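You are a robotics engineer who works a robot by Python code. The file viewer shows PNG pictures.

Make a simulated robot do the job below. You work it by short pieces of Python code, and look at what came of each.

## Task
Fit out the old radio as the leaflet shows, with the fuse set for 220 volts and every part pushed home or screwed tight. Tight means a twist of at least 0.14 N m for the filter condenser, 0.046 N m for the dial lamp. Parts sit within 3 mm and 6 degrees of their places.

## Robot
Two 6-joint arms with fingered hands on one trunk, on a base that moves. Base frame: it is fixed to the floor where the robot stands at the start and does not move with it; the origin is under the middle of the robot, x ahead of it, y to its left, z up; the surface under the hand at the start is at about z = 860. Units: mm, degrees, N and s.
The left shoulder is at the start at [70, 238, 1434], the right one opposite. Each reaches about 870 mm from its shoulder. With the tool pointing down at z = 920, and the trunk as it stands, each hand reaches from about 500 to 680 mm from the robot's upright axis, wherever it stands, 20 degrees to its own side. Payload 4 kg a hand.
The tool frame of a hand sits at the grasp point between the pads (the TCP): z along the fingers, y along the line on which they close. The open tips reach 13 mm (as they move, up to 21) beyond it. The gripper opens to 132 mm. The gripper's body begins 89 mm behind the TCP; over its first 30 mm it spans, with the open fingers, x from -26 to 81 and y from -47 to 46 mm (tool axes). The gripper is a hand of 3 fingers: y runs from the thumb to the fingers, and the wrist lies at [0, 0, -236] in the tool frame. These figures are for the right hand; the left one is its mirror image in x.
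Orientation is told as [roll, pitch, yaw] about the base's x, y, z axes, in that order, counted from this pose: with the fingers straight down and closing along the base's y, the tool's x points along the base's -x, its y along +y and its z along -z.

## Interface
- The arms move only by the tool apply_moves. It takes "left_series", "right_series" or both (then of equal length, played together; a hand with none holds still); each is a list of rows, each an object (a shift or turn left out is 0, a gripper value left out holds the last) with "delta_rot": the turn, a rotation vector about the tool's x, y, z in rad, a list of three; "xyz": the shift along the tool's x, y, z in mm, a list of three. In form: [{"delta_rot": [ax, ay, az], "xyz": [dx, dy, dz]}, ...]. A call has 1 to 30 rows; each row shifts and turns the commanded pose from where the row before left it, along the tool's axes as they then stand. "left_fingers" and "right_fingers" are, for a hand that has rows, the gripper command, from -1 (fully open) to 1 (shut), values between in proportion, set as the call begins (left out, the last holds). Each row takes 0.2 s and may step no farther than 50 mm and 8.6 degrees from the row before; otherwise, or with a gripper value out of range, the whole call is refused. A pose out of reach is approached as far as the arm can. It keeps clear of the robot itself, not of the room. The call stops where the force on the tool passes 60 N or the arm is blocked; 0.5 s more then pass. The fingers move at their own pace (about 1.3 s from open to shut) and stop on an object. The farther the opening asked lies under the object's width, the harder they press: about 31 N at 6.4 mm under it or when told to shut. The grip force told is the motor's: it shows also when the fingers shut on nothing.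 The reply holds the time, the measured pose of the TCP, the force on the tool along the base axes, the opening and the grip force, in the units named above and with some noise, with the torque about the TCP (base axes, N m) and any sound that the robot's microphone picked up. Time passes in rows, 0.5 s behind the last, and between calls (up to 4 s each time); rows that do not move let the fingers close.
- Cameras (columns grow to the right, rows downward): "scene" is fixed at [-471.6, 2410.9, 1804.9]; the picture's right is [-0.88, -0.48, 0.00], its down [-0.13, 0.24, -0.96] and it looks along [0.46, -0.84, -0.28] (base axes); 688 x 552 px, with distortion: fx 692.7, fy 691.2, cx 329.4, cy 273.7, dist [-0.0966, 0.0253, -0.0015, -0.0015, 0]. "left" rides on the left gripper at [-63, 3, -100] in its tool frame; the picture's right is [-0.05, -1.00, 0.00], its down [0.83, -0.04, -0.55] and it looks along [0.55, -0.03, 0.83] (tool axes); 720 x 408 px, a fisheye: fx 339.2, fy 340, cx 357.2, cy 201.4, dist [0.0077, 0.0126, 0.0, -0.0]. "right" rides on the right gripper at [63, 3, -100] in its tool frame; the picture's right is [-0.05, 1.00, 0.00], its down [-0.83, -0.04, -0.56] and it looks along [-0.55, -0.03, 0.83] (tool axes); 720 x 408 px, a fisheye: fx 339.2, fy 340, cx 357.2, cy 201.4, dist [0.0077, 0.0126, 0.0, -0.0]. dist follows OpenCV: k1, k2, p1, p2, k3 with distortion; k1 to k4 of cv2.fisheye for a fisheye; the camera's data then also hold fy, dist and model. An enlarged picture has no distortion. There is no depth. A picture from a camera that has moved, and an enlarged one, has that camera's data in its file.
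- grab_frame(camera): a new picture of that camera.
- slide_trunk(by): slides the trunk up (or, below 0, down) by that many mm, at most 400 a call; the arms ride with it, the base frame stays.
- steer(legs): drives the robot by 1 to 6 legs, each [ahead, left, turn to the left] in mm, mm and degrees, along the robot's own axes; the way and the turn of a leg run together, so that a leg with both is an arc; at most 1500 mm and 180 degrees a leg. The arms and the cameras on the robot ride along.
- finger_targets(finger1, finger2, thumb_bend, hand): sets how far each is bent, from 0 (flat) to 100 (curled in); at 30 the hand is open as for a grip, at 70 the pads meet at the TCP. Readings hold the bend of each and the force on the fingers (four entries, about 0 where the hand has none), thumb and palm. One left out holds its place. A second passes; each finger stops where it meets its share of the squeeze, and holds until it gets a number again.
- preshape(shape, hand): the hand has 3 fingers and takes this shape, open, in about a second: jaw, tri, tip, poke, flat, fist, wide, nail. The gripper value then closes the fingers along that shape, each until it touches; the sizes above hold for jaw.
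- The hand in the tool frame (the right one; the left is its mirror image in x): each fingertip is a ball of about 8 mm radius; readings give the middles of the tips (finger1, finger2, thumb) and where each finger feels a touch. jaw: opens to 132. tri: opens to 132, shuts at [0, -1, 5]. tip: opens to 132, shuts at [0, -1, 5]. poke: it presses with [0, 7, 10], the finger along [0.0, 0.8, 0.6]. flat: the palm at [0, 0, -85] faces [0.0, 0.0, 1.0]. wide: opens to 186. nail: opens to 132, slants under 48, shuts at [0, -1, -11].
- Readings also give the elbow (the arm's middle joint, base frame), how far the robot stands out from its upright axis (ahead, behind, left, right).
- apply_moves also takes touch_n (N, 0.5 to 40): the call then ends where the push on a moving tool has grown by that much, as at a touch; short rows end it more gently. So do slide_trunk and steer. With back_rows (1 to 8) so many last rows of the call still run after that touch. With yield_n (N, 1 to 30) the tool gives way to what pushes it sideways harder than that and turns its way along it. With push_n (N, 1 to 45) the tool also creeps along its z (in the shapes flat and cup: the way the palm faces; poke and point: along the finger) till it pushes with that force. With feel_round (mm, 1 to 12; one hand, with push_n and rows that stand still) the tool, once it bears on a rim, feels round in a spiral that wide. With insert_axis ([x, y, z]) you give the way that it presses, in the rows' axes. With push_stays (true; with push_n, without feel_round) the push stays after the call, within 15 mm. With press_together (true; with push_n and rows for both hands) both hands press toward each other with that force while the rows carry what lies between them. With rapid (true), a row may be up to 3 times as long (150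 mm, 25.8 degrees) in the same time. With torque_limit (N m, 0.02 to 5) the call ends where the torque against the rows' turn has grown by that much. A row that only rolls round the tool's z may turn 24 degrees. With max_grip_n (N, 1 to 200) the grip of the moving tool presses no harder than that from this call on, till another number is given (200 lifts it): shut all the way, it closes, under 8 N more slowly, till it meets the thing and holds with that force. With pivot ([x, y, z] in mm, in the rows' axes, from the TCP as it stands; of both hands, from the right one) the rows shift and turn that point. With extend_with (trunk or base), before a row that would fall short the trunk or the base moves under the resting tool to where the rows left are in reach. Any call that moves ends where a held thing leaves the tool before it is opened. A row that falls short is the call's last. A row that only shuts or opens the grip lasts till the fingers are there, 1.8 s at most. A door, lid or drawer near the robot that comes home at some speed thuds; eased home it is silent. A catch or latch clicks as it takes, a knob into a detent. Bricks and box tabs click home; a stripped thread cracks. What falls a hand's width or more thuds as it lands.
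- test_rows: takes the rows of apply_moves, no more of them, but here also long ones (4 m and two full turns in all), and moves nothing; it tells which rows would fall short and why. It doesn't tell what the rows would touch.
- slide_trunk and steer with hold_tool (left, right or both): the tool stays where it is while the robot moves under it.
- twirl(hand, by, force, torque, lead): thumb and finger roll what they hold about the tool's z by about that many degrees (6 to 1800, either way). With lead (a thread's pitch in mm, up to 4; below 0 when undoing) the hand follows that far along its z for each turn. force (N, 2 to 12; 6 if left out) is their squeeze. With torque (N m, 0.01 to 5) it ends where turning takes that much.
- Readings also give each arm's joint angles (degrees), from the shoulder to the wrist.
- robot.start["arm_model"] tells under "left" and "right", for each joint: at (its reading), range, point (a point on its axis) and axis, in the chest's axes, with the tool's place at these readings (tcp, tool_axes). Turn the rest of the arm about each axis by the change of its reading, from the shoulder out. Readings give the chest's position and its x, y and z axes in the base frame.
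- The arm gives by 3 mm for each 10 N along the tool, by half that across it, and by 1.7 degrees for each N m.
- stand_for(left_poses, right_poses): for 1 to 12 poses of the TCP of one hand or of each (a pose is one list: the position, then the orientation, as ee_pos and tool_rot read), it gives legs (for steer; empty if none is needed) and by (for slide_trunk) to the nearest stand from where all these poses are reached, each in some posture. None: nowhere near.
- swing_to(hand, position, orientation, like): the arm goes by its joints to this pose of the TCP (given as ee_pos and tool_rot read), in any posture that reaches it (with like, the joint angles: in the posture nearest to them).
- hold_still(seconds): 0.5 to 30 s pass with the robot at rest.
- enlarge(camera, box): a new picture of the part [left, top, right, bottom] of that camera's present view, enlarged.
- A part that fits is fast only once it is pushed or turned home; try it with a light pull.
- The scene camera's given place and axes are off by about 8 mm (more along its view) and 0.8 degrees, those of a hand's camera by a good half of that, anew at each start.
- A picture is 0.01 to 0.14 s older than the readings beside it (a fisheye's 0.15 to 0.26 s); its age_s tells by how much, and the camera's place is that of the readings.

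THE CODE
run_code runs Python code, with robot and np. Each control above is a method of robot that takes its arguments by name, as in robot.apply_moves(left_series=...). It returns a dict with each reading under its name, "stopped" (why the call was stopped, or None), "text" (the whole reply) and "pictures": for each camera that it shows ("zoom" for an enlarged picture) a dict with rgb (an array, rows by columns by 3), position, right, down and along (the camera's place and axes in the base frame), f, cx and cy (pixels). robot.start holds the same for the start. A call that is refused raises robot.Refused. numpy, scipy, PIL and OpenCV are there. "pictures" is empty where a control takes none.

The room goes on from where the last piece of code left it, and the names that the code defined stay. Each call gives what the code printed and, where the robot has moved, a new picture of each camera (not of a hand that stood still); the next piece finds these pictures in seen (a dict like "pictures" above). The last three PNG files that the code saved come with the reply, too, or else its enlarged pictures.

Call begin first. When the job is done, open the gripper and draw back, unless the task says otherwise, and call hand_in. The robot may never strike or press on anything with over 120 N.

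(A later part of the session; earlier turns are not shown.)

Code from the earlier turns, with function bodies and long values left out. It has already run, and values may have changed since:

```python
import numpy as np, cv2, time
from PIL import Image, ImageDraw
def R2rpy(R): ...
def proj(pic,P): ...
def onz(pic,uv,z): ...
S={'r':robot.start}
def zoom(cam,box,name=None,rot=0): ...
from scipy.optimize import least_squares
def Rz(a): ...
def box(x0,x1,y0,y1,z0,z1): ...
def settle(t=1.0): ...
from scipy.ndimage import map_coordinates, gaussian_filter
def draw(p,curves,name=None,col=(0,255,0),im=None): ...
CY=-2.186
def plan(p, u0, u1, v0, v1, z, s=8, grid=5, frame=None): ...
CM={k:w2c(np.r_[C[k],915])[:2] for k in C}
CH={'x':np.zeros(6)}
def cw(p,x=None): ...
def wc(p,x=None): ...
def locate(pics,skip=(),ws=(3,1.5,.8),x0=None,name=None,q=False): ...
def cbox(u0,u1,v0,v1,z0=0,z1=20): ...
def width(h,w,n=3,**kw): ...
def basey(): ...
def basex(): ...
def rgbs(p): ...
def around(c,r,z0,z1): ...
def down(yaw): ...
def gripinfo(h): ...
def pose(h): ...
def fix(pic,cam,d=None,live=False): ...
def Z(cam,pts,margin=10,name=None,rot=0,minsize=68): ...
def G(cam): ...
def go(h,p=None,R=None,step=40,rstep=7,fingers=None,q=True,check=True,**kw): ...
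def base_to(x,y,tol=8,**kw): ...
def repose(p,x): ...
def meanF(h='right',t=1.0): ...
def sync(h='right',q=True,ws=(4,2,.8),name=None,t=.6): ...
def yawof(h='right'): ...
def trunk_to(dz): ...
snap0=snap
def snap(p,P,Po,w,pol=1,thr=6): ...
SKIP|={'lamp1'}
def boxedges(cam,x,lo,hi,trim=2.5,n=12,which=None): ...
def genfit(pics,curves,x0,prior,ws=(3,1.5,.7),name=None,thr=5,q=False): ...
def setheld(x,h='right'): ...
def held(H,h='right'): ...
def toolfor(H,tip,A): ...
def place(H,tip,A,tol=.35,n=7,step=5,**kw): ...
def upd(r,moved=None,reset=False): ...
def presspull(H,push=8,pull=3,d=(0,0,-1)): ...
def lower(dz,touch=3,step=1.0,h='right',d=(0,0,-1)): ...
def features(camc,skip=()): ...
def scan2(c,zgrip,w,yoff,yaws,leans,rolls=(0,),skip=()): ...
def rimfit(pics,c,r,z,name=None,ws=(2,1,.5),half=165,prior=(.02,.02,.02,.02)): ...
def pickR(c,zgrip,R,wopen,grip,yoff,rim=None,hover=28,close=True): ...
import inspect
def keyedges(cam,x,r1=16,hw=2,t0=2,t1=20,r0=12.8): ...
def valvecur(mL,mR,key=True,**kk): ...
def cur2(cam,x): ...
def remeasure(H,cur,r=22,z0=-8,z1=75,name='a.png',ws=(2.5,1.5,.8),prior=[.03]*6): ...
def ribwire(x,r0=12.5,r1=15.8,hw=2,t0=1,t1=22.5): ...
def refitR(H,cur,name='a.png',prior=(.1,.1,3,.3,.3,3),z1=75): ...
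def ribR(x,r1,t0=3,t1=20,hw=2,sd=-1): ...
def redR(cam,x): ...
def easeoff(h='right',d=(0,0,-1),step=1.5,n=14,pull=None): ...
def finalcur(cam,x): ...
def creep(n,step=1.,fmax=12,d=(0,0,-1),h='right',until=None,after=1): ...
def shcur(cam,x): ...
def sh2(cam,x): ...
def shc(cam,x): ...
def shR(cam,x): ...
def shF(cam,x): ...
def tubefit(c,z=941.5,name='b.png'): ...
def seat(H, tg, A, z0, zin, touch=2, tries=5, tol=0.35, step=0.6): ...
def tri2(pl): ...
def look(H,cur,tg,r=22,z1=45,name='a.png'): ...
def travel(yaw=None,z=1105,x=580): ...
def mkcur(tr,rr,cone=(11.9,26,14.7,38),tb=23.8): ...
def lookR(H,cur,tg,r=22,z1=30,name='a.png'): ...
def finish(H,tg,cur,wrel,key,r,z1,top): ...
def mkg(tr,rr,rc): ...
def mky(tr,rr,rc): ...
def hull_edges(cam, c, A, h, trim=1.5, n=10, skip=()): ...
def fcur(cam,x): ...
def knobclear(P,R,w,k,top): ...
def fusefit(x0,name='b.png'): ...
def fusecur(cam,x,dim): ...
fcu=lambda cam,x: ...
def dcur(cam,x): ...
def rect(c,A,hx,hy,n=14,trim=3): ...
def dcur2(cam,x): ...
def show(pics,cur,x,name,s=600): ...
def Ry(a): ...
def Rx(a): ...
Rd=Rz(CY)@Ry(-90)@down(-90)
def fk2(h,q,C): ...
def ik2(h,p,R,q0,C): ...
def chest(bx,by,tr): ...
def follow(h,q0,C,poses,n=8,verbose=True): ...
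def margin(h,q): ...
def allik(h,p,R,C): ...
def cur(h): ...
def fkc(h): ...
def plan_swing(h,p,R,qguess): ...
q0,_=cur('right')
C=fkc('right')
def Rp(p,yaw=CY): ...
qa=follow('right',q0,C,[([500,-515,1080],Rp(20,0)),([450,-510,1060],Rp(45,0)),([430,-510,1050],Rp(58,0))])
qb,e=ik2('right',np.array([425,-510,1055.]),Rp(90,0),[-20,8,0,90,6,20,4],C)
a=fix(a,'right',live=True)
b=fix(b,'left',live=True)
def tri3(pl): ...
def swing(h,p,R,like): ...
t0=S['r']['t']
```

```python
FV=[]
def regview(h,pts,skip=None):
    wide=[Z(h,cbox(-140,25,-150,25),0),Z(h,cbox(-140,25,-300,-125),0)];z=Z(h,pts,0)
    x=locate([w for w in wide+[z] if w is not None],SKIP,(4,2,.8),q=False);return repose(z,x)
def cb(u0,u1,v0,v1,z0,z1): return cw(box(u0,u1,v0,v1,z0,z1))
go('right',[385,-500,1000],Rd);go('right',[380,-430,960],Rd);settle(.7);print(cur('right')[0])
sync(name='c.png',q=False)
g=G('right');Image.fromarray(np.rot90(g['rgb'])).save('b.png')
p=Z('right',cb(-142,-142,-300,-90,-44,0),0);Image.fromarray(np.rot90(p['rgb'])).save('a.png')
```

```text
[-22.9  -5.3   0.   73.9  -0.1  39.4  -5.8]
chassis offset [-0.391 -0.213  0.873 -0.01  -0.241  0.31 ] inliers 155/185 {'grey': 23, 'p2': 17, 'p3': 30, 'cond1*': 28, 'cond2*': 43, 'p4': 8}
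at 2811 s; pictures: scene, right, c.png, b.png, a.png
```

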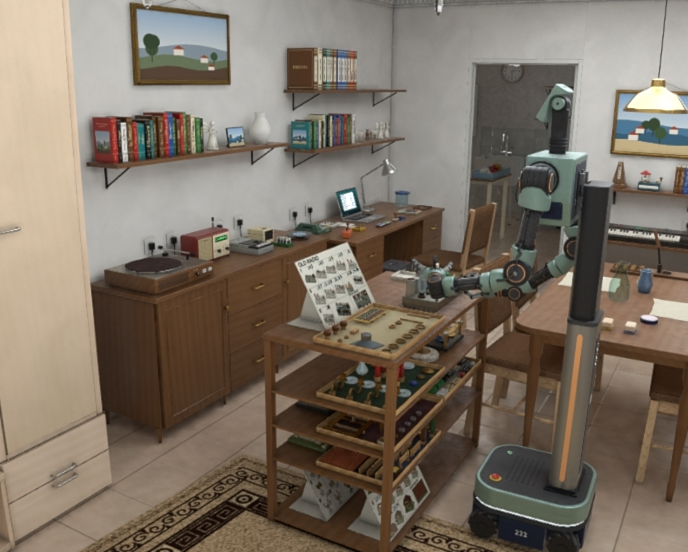

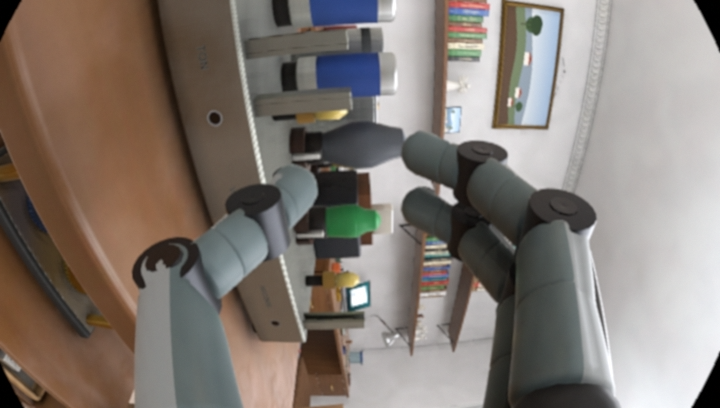

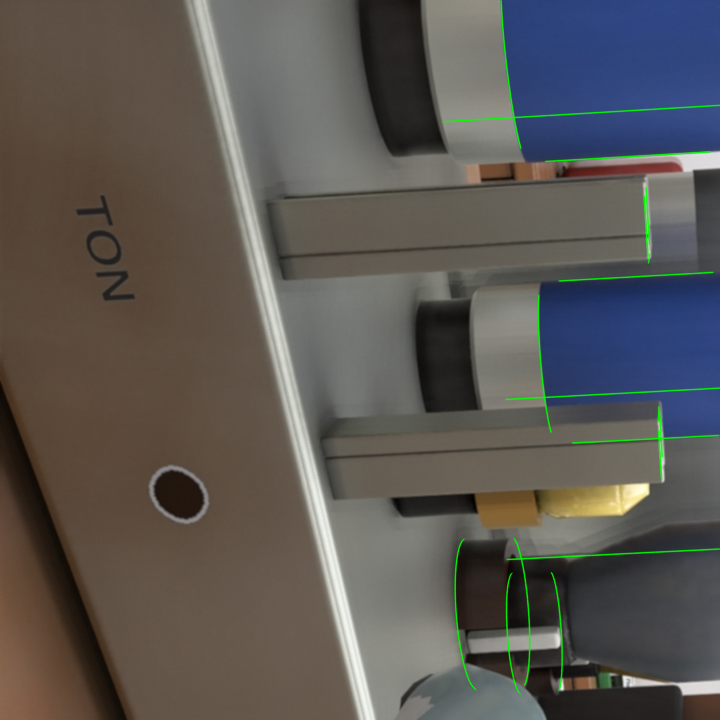

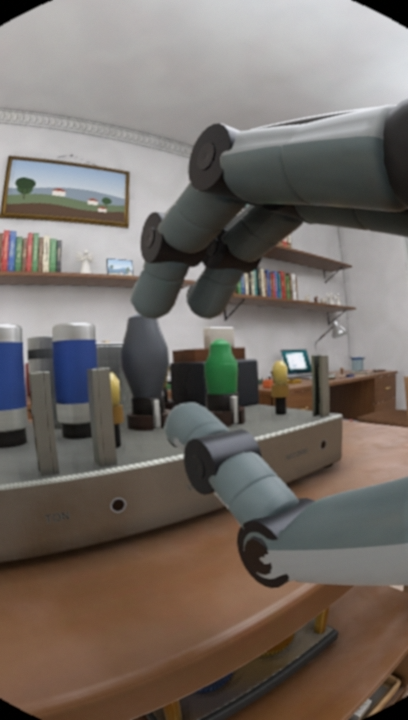

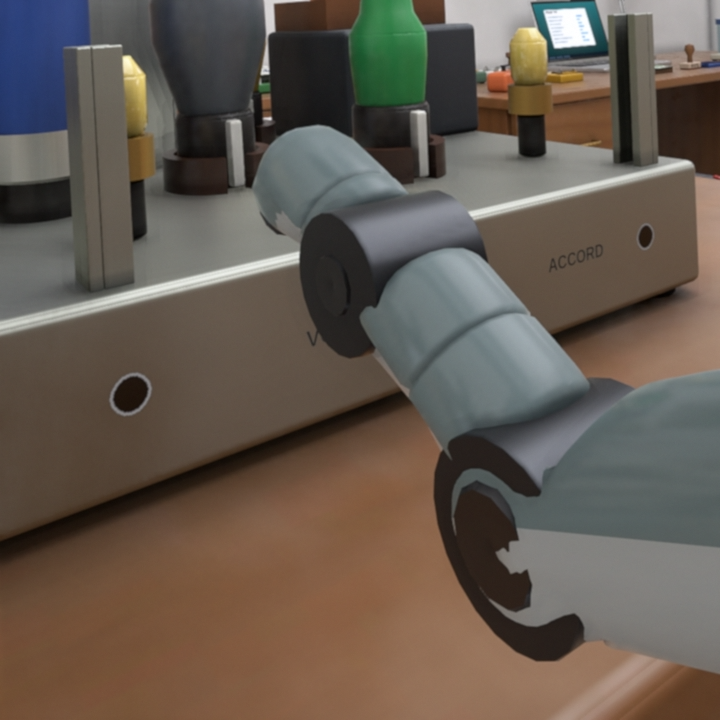

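```python
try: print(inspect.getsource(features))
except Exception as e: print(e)
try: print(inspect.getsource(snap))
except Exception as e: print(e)
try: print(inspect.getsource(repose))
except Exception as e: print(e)
print(CM, CH)
def frontviews():
    settle(.7);out=[Z('right',cb(-142,-126,v0,v1,-44,55),0) for v0,v1 in ((-130,-60),(-230,-160),(-305,-250),(-30,30))]
    out=[p for p in out if p is not None]
    wide=[w for w in [Z('right',cbox(-140,25,-150,25),0),Z('right',cbox(-140,25,-300,-125),0)] if w is not None]
    return out,wide
FV=[frontviews()]
for p in ([370,-470,1010],[370,-530,1000],[365,-545,945],[370,-380,1000]):
    go('right',p,Rd);FV.append(frontviews())
Image.fromarray(np.vstack([np.hstack([cv2.resize(np.rot90(p['rgb']),(300,300),interpolation=cv2.INTER_AREA) for p in (o+[o[-1]]*4)[:4]]) for o,w in FV[1:]])).save('a.png')
```

```text
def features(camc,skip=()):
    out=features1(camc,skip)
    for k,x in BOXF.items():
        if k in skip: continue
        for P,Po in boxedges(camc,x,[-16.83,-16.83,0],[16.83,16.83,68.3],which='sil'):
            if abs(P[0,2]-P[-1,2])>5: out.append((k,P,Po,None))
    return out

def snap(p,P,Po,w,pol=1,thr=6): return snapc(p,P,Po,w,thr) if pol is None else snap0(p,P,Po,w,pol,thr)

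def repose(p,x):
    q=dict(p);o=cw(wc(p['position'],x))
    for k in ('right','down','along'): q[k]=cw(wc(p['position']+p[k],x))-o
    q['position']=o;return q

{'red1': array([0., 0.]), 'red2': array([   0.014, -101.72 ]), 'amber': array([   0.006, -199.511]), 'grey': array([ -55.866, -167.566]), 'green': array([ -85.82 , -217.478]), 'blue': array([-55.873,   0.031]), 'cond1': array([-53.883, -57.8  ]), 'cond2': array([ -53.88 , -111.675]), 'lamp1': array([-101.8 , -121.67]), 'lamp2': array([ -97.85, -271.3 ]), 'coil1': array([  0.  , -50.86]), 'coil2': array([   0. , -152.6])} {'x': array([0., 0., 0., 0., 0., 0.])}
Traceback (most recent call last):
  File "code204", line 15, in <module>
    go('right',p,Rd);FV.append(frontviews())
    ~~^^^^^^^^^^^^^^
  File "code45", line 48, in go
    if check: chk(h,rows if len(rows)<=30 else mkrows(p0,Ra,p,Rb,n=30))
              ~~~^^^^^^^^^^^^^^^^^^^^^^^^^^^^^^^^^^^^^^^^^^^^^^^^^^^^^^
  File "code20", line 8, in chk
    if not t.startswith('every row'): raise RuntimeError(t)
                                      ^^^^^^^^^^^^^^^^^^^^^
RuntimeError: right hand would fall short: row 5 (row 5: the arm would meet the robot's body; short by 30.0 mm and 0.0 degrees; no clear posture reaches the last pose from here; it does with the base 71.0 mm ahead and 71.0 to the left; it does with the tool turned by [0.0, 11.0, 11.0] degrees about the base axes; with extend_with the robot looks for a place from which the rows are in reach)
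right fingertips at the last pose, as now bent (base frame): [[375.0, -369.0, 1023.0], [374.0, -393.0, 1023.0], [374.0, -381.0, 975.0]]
at 2817 s; pictures: scene, right, 6440_zoom.png, 6442_zoom.png, 6446_zoom.png
```

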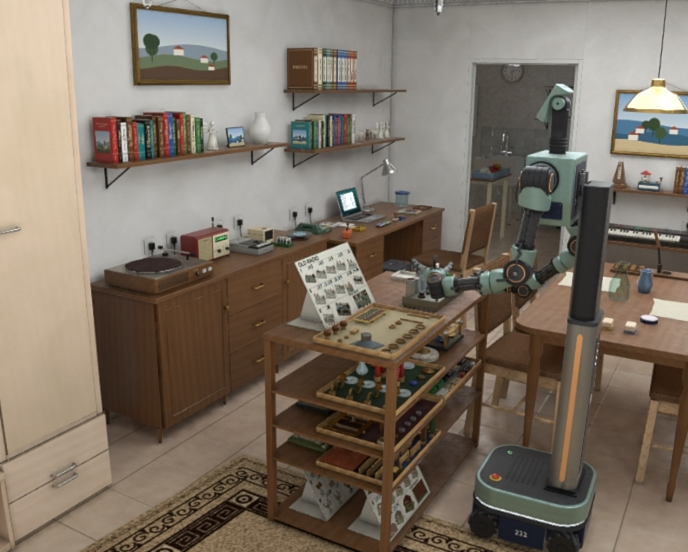

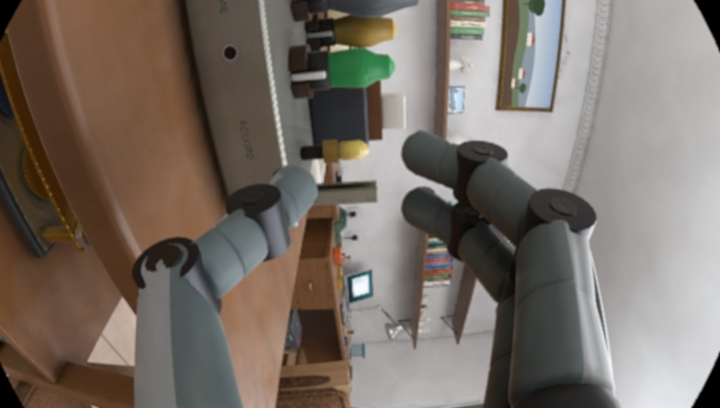

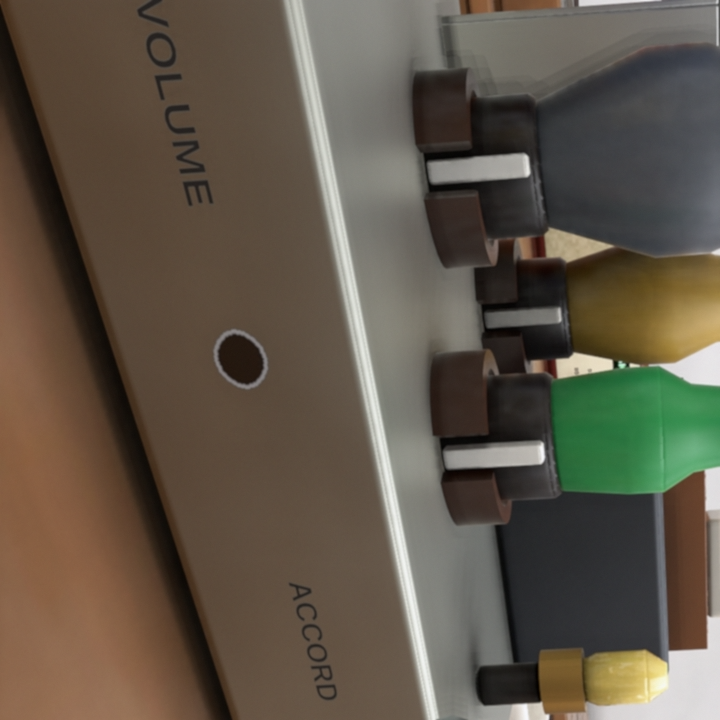

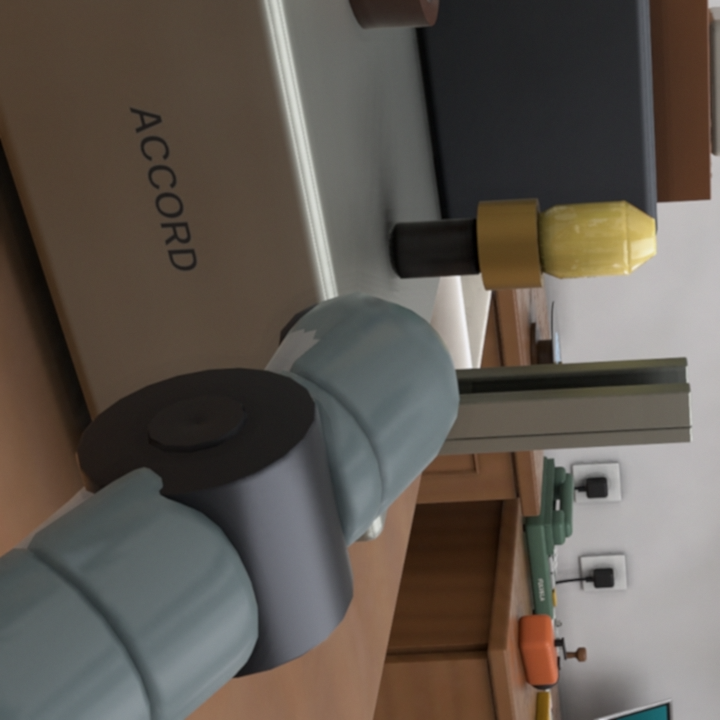

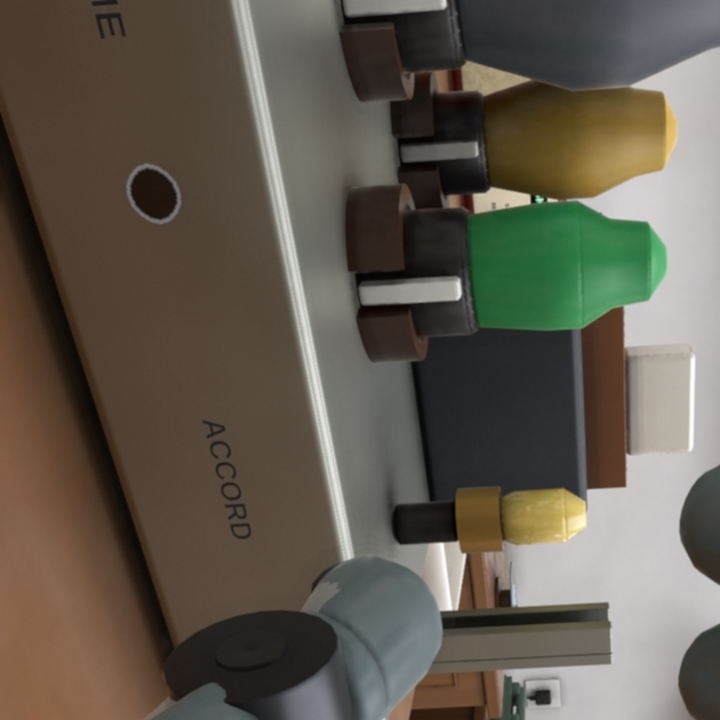

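```python
features2=features
POST={'P1':(12,21),'P2':(-81.2,-72),'P3':(-111.5,-102.4),'P4':(-288.4,-279.4)}
def postedges(camc):
    out=[]
    for k,(v0,v1) in POST.items():
        for P,Po in boxedges(camc,np.zeros(6),[-137,v0,0],[-126.4,v1,49.8],which='sil',trim=4):
            if abs(P[0,2]-P[-1,2])>5: out.append((k,P,Po,None))
    return out
HOLE={}
def holefeat(camc):
    out=[]
    if camc[0]<-165:
        a=np.linspace(0,2*np.pi,17)[:-1];o=np.c_[0*a,np.cos(a),np.sin(a)]
        for k,c in HOLE.items():
            P=c+HR_*o;out.append((k,P,P+o,None))
    return out
def features(camc,skip=()): return features2(camc,skip)+[f for f in postedges(camc)+holefeat(camc) if f[0] not in skip]
REG=[]
for o,w in FV:
    x=locate(w+o,SKIP,(4,2,.8));REG.append([repose(p,x) for p in o+w])
def darkring(p,c0,rad=14):
    # find the hole near c0 (chassis) by the bright ring
    best=None;g=rgbs(p);g=sum(g)/3;a=np.linspace(0,2*np.pi,25)[:-1];o=np.c_[0*a,np.cos(a),np.sin(a)]
    for dv in np.arange(-rad,rad,.4):
        for dz in np.arange(-8,8,.4):
            c=np.array(c0)+[0,dv,dz];u1=proj(p,cw(c+3.75*o));u0=proj(p,cw(c+2.4*o))
            if u1.min()<3 or u1.max()>716: continue
            s=np.median(map_coordinates(g,[u1[:,1],u1[:,0]],order=1)-map_coordinates(g,[u0[:,1],u0[:,0]],order=1))
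            if best is None or s>best[0]: best=(s,c)
    return best
for i,ps in enumerate(REG):
    for v in (-107.5,-194,-277):
        bb=[darkring(p,[-141.8,v,-21]) for p in ps[:3]];bb=[b_ for b_ in bb if b_ and b_[0]>25]
        print(i,v,[(round(b_[0]),b_[1].round(1).tolist()) for b_ in bb])
```

```text
chassis offset [-0.855  0.354  0.284 -0.036 -0.076 -0.258] inliers 340/437 {'grey': 40, 'p2': 28, 'p3': 48, 'cond1*': 57, 'cond2*': 57, 'P2': 28, 'P3': 33, 'h110': 8, 'p4': 15, 'P4': 19, 'can1': 7}
chassis offset [-0.939  0.519  0.842 -0.301 -0.188 -0.21 ] inliers 332/409 {'grey': 87, 'p2': 8, 'p3': 41, 'cond1*': 40, 'cond2*': 40, 'amber': 26, 'green': 28, 'p4': 31, 'P4': 14, 'P2': 7}
chassis offset [-0.694  0.186  0.401 -0.193 -0.092 -0.027] inliers 155/158 {'grey': 52, 'cond2*': 23, 'amber': 30, 'green': 44}
chassis offset [-5.072  0.743  1.212 -0.382 -0.905  2.197] inliers 106/133 {'green': 36, 'h130': 15, 'p4': 22, 'P4': 27}
0 -107.5 [(105, [-141.8, -107.9, -20.2])]
0 -194 []
0 -277 [(77, [-141.8, -273.8, -20.2])]
1 -107.5 [(92, [-141.8, -107.9, -21.0])]
1 -194 [(91, [-141.8, -193.2, -20.6])]
1 -277 []
2 -107.5 []
2 -194 [(92, [-141.8, -192.8, -21.0])]
2 -277 [(92, [-141.8, -273.4, -21.0])]
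3 -107.5 []
3 -194 [(94, [-141.8, -190.4, -19.4]), (84, [-141.8, -190.4, -19.4])]
3 -277 []
at 2817 s; pictures: none, as the robot has not moved
```

```python
HR_=4.15
HOLE.update({'k1':np.array([-141.8,-107.9,-20.7]),'k2':np.array([-141.8,-193,-20.7]),'k3':np.array([-141.8,-273.5,-20.7])})
def bundle(FV,ws=(2.5,1,.45,.45)):
    n=len(FV);X=np.zeros((n,6));Hh=np.array([HOLE[k] for k in ('k1','k2','k3')]);par=np.r_[Hh[0,0],Hh[:,1],Hh[:,2].mean(),HR_]
    a=np.linspace(0,2*np.pi,17)[:-1];o=np.c_[0*a,np.cos(a),np.sin(a)]
    hp=lambda par,j:np.array([par[0],par[1+j],par[4]])+par[5]*o
    for w in ws:
        meas=[]
        for i,(oo,ww) in enumerate(FV):
            for p in oo+ww:
                for k,P,Po,pol in features(wc(p['position'],X[i]),SKIP|set(HOLE)):
                    uv,nn,ok,sc=snap(p,cw(P,X[i]),cw(Po,X[i]),max(w,.8),pol,9)
                    if ok.sum()>=max(5,.4*len(ok)): meas.append((i,p,None,P[ok],uv[ok],nn[ok],sc,ok))
                for j in range(3):
                    P=hp(par,j);uv,nn,ok,sc=snap0(p,cw(P,X[i]),cw(P+o,X[i]),w,-1,9)
                    if ok.sum()>=11: meas.append((i,p,j,None,uv[ok],nn[ok],sc,ok))
        def f(y):
            par_=y[:6];X_=y[6:].reshape(n,6);out=[]
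            for i,p,j,P,uv,nn,sc,ok in meas:
                if j is not None: P=hp(par_,j)[ok]
                out.append(((proj(p,cw(P,X_[i]))-uv)*nn).sum(1)/sc)
            return np.r_[np.concatenate(out),(X_*[.15,.15,.15,1,1,1]).ravel(),(par_[0]+141.8)*.2]
        s=least_squares(f,np.r_[par,X.ravel()],loss='cauchy',f_scale=max(w/5,.12));par=s.x[:6];X=s.x[6:].reshape(n,6)
        print(par.round(2),sum(m[2] is not None for m in meas))
    print(X.round(2));return par,X
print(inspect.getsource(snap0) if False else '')
par,XX=bundle(FV)
ims=[]
for i,j in ((0,0),(0,2),(1,1),(2,2)):
    p=FV[i][0][min(j,len(FV[i][0])-1)];a_=np.linspace(0,2*np.pi,25);o_=np.c_[0*a_,np.cos(a_),np.sin(a_)]
    ims.append(cv2.resize(draw(p,[cw(np.array([par[0],par[1+k],par[4]])+par[5]*o_,XX[i]) for k in range(3)]+[cw(P,XX[i]) for k,P,Po,pol in postedges(wc(p['position'],XX[i]))]),(450,450),interpolation=cv2.INTER_AREA))
Image.fromarray(np.hstack(ims)).save('a.png')
```

```text
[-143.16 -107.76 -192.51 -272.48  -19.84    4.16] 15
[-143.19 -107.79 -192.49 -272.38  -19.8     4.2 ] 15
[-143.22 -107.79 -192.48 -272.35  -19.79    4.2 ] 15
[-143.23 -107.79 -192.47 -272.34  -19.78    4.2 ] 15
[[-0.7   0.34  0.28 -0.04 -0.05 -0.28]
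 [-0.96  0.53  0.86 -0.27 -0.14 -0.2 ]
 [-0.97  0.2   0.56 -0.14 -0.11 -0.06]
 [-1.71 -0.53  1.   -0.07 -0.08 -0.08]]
at 2817 s; pictures: a.png
```

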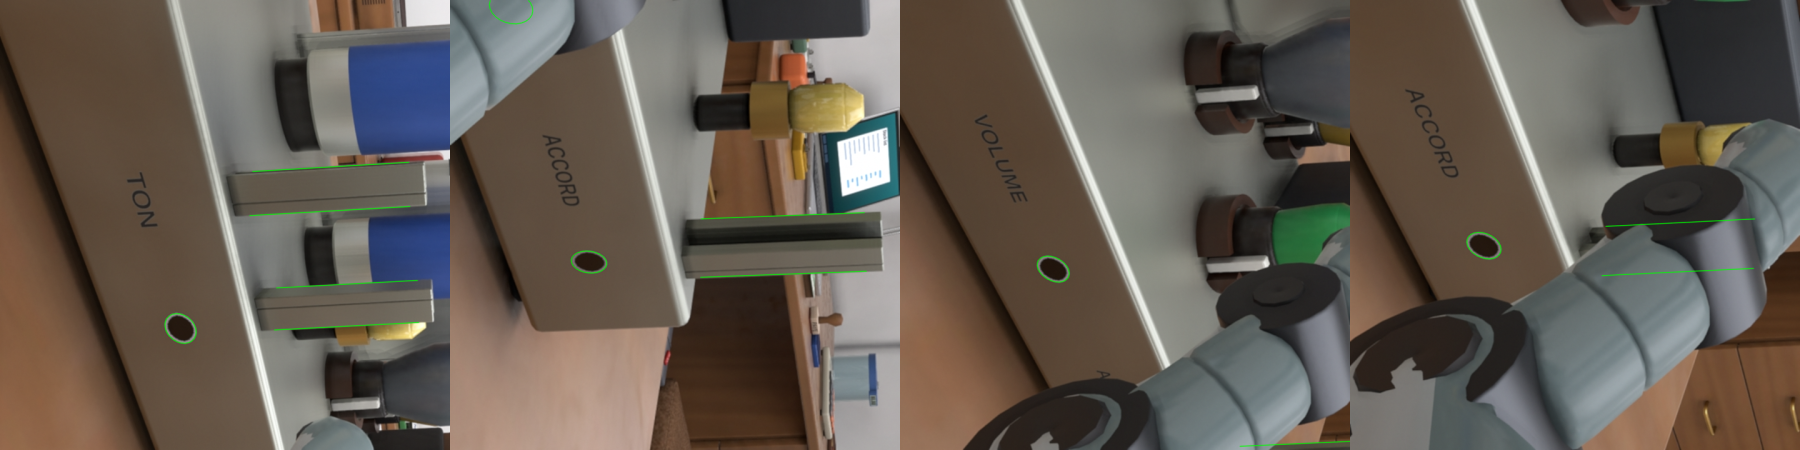

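```python
for k,j in zip(('k1','k2','k3'),range(3)): HOLE[k]=np.array([par[0],par[1+j],par[4]])
HR_=4.2
def holefeat(camc):
    out=[]
    if camc[0]<-165:
        a=np.linspace(0,2*np.pi,17)[:-1];o=np.c_[0*a,np.cos(a),np.sin(a)]
        for k,c in HOLE.items():
            P=c+HR_*o;out.append((k,P,P+o,-1))
    return out
def B(p): return np.array(p,float)+[basex()+59,basey()+211,0]
def to_level():
    go('right',B([500,-515,1080]),Rp(20,0));go('right',B([450,-510,1060]),Rp(45,0));go('right',B([430,-510,1050]),Rp(58,0))
    swing('right',B([425,-510,1055]),Rp(90,0),[-26.3,8.7,0,97.8,12.7,18.4,-5.3])
def to_down():
    go('right',B([425,-510,1055]),Rp(90,0))
    swing('right',B([430,-510,1050]),Rp(58,0),[-24.4,14.1,0,118.4,2.7,-35.6,11])
    go('right',B([450,-510,1060]),Rp(45,0));go('right',B([500,-515,1080]),Rp(20,0));travel(-90)
go('right',[380,-520,1020],Rd);to_down()
base_to(25,225);trunk_to(-30)
width('right',80)
DV=[]
for (px,py,pz,yw) in ((640,-90,985,-90),(640,-140,985,-90),(640,-20,975,-90),(630,-70,975,-30),(640,-70,985,-150)):
    go('right',[px,py,pz],down(yw));settle(.7)
    DV.append(Z('right',box(612,715,-165,30,866,885),2))
xd=genfit(DV,dcur2,[656,-66,876,-2.2,35.3,89.2,4,31.5,81.5],[.02]*6+[3,.02,.02],ws=(4,3,1.5,.8),thr=4)
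show(DV[:3],dcur2,xd,'a.png');show(DV[3:],dcur2,xd,'b.png')
```

```text
swung [430.3, -509.4, 1048.8] [57.9, 0.0, -90.0] [-23.9, 13.3, 0.0, 118.1, 2.5, -36.0, 10.4]
base [21.2, 232.0, 0.8]
fit [658.063 -67.376 877.616  -2.321  35.436  89.339   4.022  31.772  81.61 ] inl 362/481
at 2849 s; pictures: scene, right, left, a.png, b.png
```

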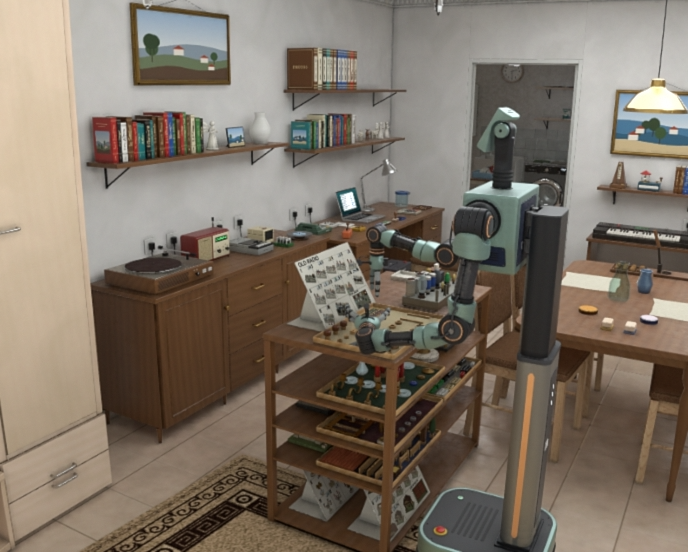

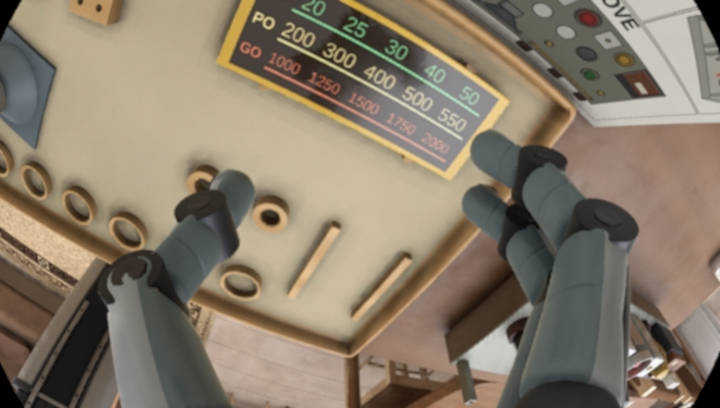

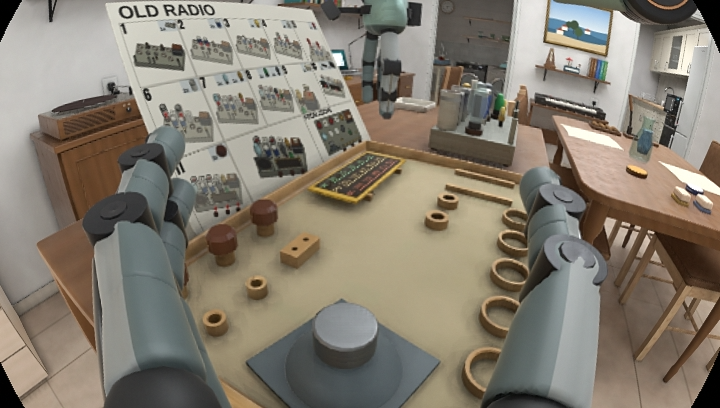

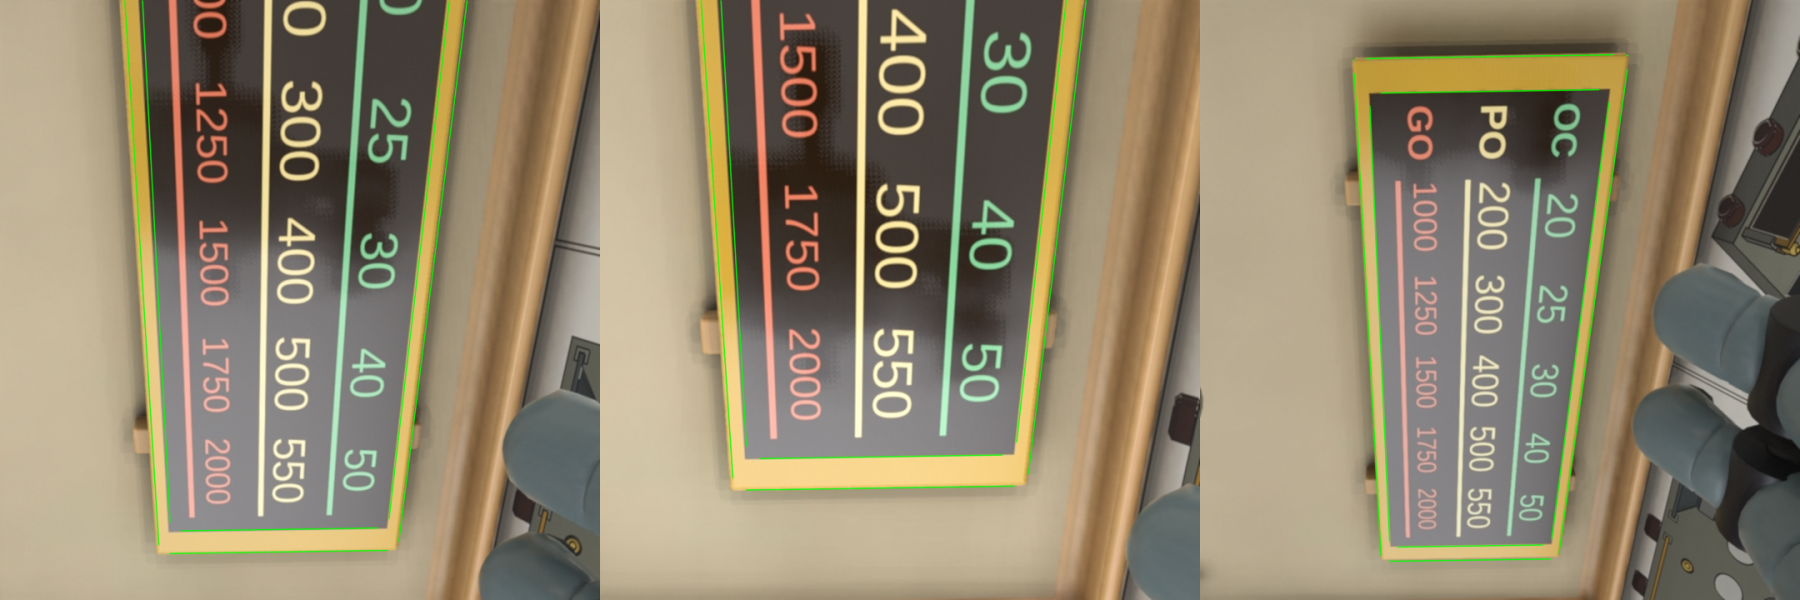

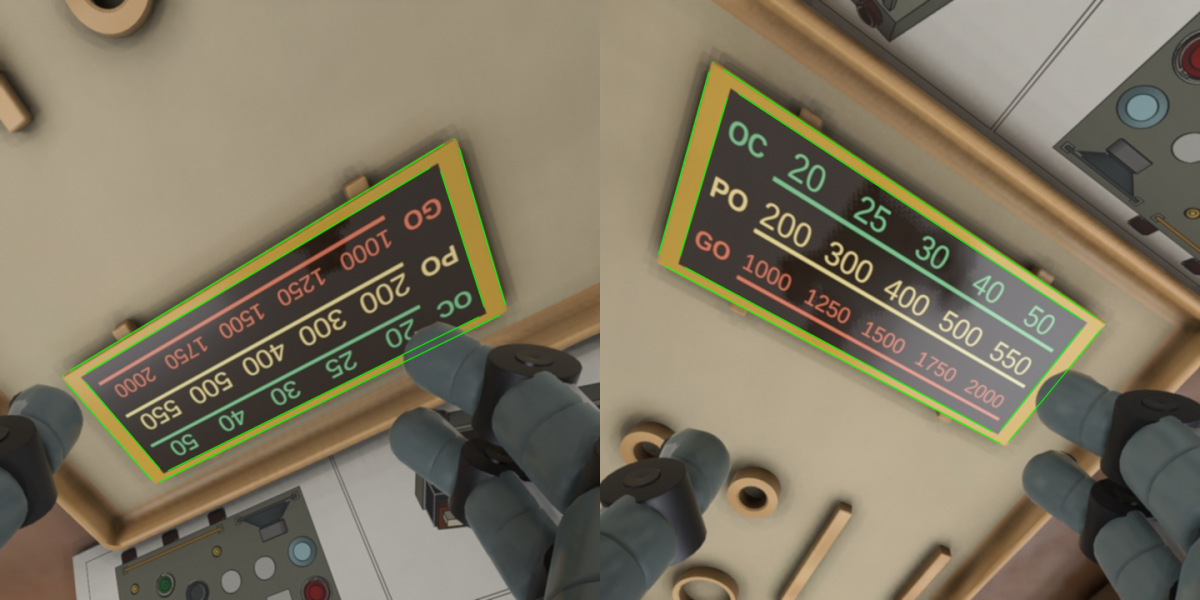

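```python
Ad=Rz(xd[3]);cd=np.r_[xd[:2],0]
def prof(p,z,y=0):
    # brightness along the dial's short axis at height z
    xs=np.arange(30,80,.25);out=[]
    for yy in np.linspace(y-10,y+10,9):
        uv=proj(p,cd+np.c_[xs,np.full_like(xs,yy),np.full_like(xs,z)]@Ad.T)
        out.append(np.stack([map_coordinates(p['rgb'][...,c].astype(float),[uv[:,1],uv[:,0]],order=1) for c in range(3)],1))
    return np.mean(out,0)
rows=[]
for z in (865,875,885,890):
    for p,y in ((DV[3],-50),(DV[0],10),(DV[4],0)): rows.append(np.repeat(np.repeat(prof(p,z,y)[None],40,0),5,1))
    rows.append(np.zeros((12,1000,3)))
im=np.vstack(rows).astype(np.uint8).copy()
for k in range(30,80,5): cv2.line(im,((k-30)*20,0),((k-30)*20,im.shape[0]),(0,255,255),1);cv2.putText(im,str(k),((k-30)*20+2,14),0,.5,(255,255,255),1)
Image.fromarray(im).save('a.png');print([p['position'].round(0) for p in (DV[3],DV[0],DV[4])])
go('right',[640,-70,960],down(-70));settle(.6);P,R=pose('right');gripinfo('right')
pl=Z('left',around(P,70,P[2]-25,P[2]+60),0)
Image.fromarray(plan(pl,-20,50,-70,70,0,8,5,frame=lambda q:P+R@np.array([12,q[1],-q[0]]))).save('b.png')
```

```text
[array([ 578.,  -37., 1073.]), array([ 642.,  -28., 1084.]), array([ 695.,  -42., 1084.])]
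w 79.4 g 0.0 ff [0.1, 0.0, 0.0, 0.0, 0.0, 0.0] tips [[12.2, 47.5, 4.8], [-12.0, 46.4, 6.0], [-0.5, -49.4, 4.0]]
Traceback (most recent call last):
  File "code208", line 18, in <module>
    Image.fromarray(plan(pl,-20,50,-70,70,0,8,5,frame=lambda q:P+R@np.array([12,q[1],-q[0]]))).save('b.png')
                    ~~~~^^^^^^^^^^^^^^^^^^^^^^^^^^^^^^^^^^^^^^^^^^^^^^^^^^^^^^^^^^^^^^^^^^^^^
  File "code28", line 13, in plan
    im,m=rect(p,O,U,W,v1-v0,u1-u0,s);im=im.copy()
         ~~~~^^^^^^^^^^^^^^^^^^^^^^^
TypeError: rect() takes from 4 to 6 positional arguments but 7 were given
at 2853 s; pictures: scene, right, a.png
```

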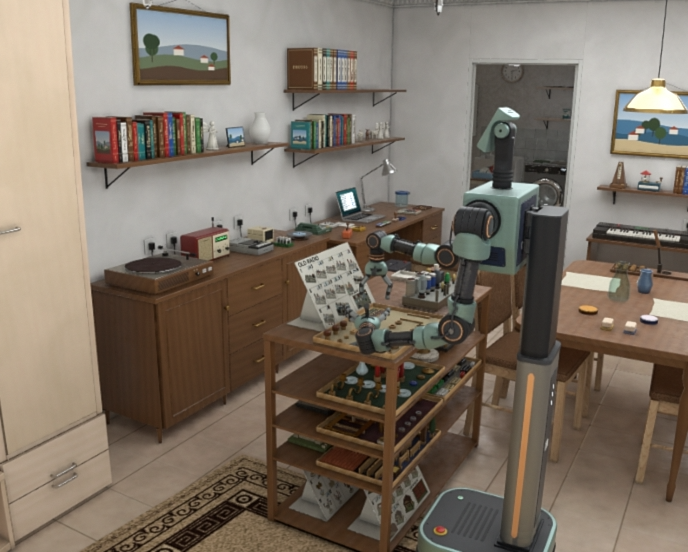

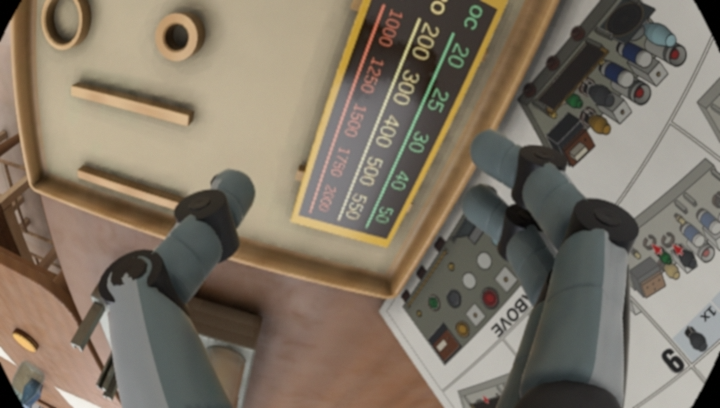

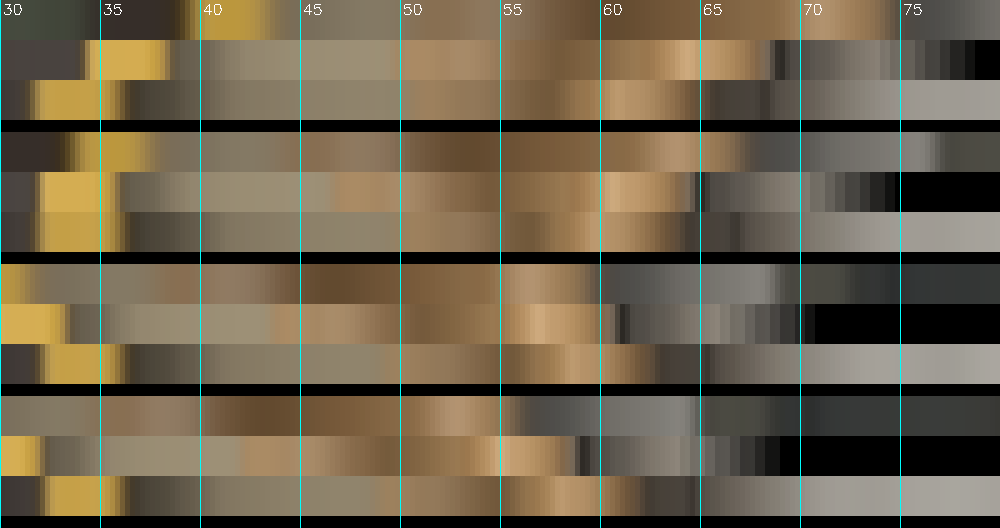

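```python
rectc=rect
def dcur2(cam,x): return dcur(cam,x)+rectc(x[:3],Rz(x[3]),x[7],x[8])
def ortho(p,O,U,W,w,h,s,grid=5):
    # picture of the plane O+a*U+b*W, a in [0,w] to the right, b in [0,h] downward
    a,b=np.meshgrid(np.arange(int(w*s))/s,np.arange(int(h*s))/s);X=O+a[...,None]*U+b[...,None]*W
    uv=proj(p,X.reshape(-1,3)).reshape(a.shape+(2,)).astype(np.float32)
    im=cv2.remap(p['rgb'],uv[...,0],uv[...,1],cv2.INTER_LINEAR);Hh,Ww=p['rgb'].shape[:2]
    return im,(uv[...,0]>=0)&(uv[...,0]<Ww)&(uv[...,1]>=0)&(uv[...,1]<Hh)
rect=ortho
Image.fromarray(plan(pl,-20,50,-70,70,0,8,5,frame=lambda q:P+R@np.array([12,q[1],-q[0]]))).save('b.png')
Image.fromarray(plan(pl,-20,50,-70,70,0,8,5,frame=lambda q:P+R@np.array([0,q[1],-q[0]]))).save('c.png')
```

```text
at 2853 s; pictures: b.png, c.png
```

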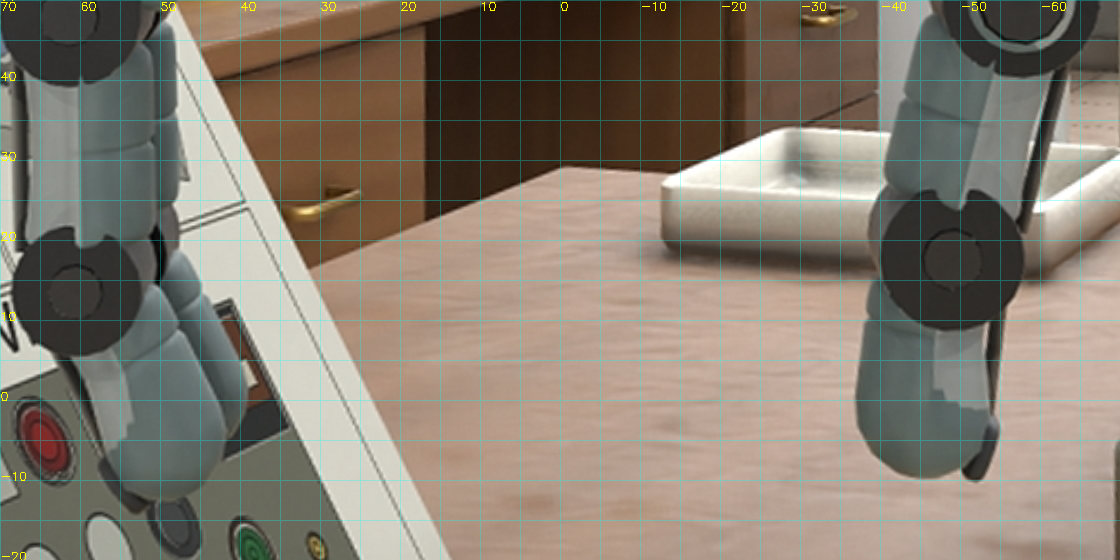

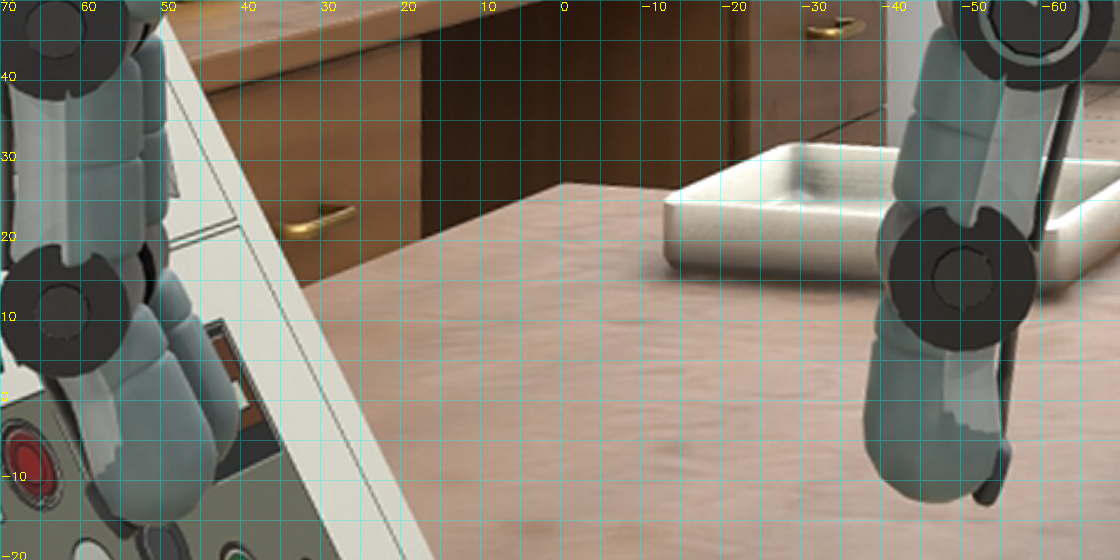

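```python
DD=xd[4:].copy()
def dialfit(x0,name='b.png'):
    p=Z('right',box(x0[0]-42,x0[0]+42,x0[1]-95,x0[1]+40,870,880),2)
    return genfit([p],lambda cam,x:dcur2(cam,np.r_[x,DD]),x0,[.02,.02,.05,.05],ws=(2.5,1.2,.7),name=name,thr=4)
x=xd[:4].copy();Rf=down(x[3]-90)
def dtcp(x,z): return np.r_[x[:2]+Rz(x[3])[:2,0]*-1.8,z]
go('right',dtcp(x,930),Rf);go('right',dtcp(x,900),Rf,step=6);settle(.7)
x=dialfit(x);P,R=pose('right');print((x[:3]-P)@R,x[3]-yawof()-90)
go('right',dtcp(x,x[2]+16),down(x[3]-90),step=3);settle(.6)
x=dialfit(x);P,R=pose('right');print((x[:3]-P)@R,x[3]-yawof()-90)
r=go('right',dtcp(x,x[2]+2.7),down(x[3]-90),step=1,touch_n=2.5);print(r['stopped']);settle(.6)
x=dialfit(x);P,R=pose('right');print((x[:3]-P)@R,x[3]-yawof()-90,meanF());gripinfo('right')
pl=Z('left',around(P,62,866,905),0,'a.png')
```

```text
fit [658.247 -67.694 878.199  -2.266] inl 56/65
[-0.406  1.685 21.794] -0.08593783360088025
fit [658.284 -68.089 878.567  -2.098] inl 57/67
[-0.576  1.883 15.679] 0.38202907699172783
right pos [657.1, -65.9, 881.6] rot [0.2, 0.2, -92.2] F [-0.3, -1.0, 1.2] M [0.03, -0.04, 0.0] w 79.5 g 0.0 stop: stopped in row 13 (right hand): the force on the tool changed by as much as was asked; the commanded pose now lies on the row's line, as far along as the tool got
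   >> right joints allow a turn about the tool's z of: [170.0, -170.0] | stopped in row 13 (right hand): the force on the tool changed by as much as was asked; the commanded pose now lies on the row's line, as far along as the tool got
stopped in row 13 (right hand): the force on the tool changed by as much as was asked; the commanded pose now lies on the row's line, as far along as the tool got
fit [658.217 -67.273 877.11   -2.303] inl 57/69
[-1.34   1.158  4.494] -0.10260097734862939 [-1.01 -0.01  0.46]
w 80.6 g 0.1 ff [1.2, 0.5, 0.0, 0.1, 0.0, 0.0] tips [[12.0, 48.1, 6.3], [-12.4, 47.9, 4.8], [-0.2, -49.6, 4.7]]
at 2863 s; pictures: scene, right, b.png, a.png
```

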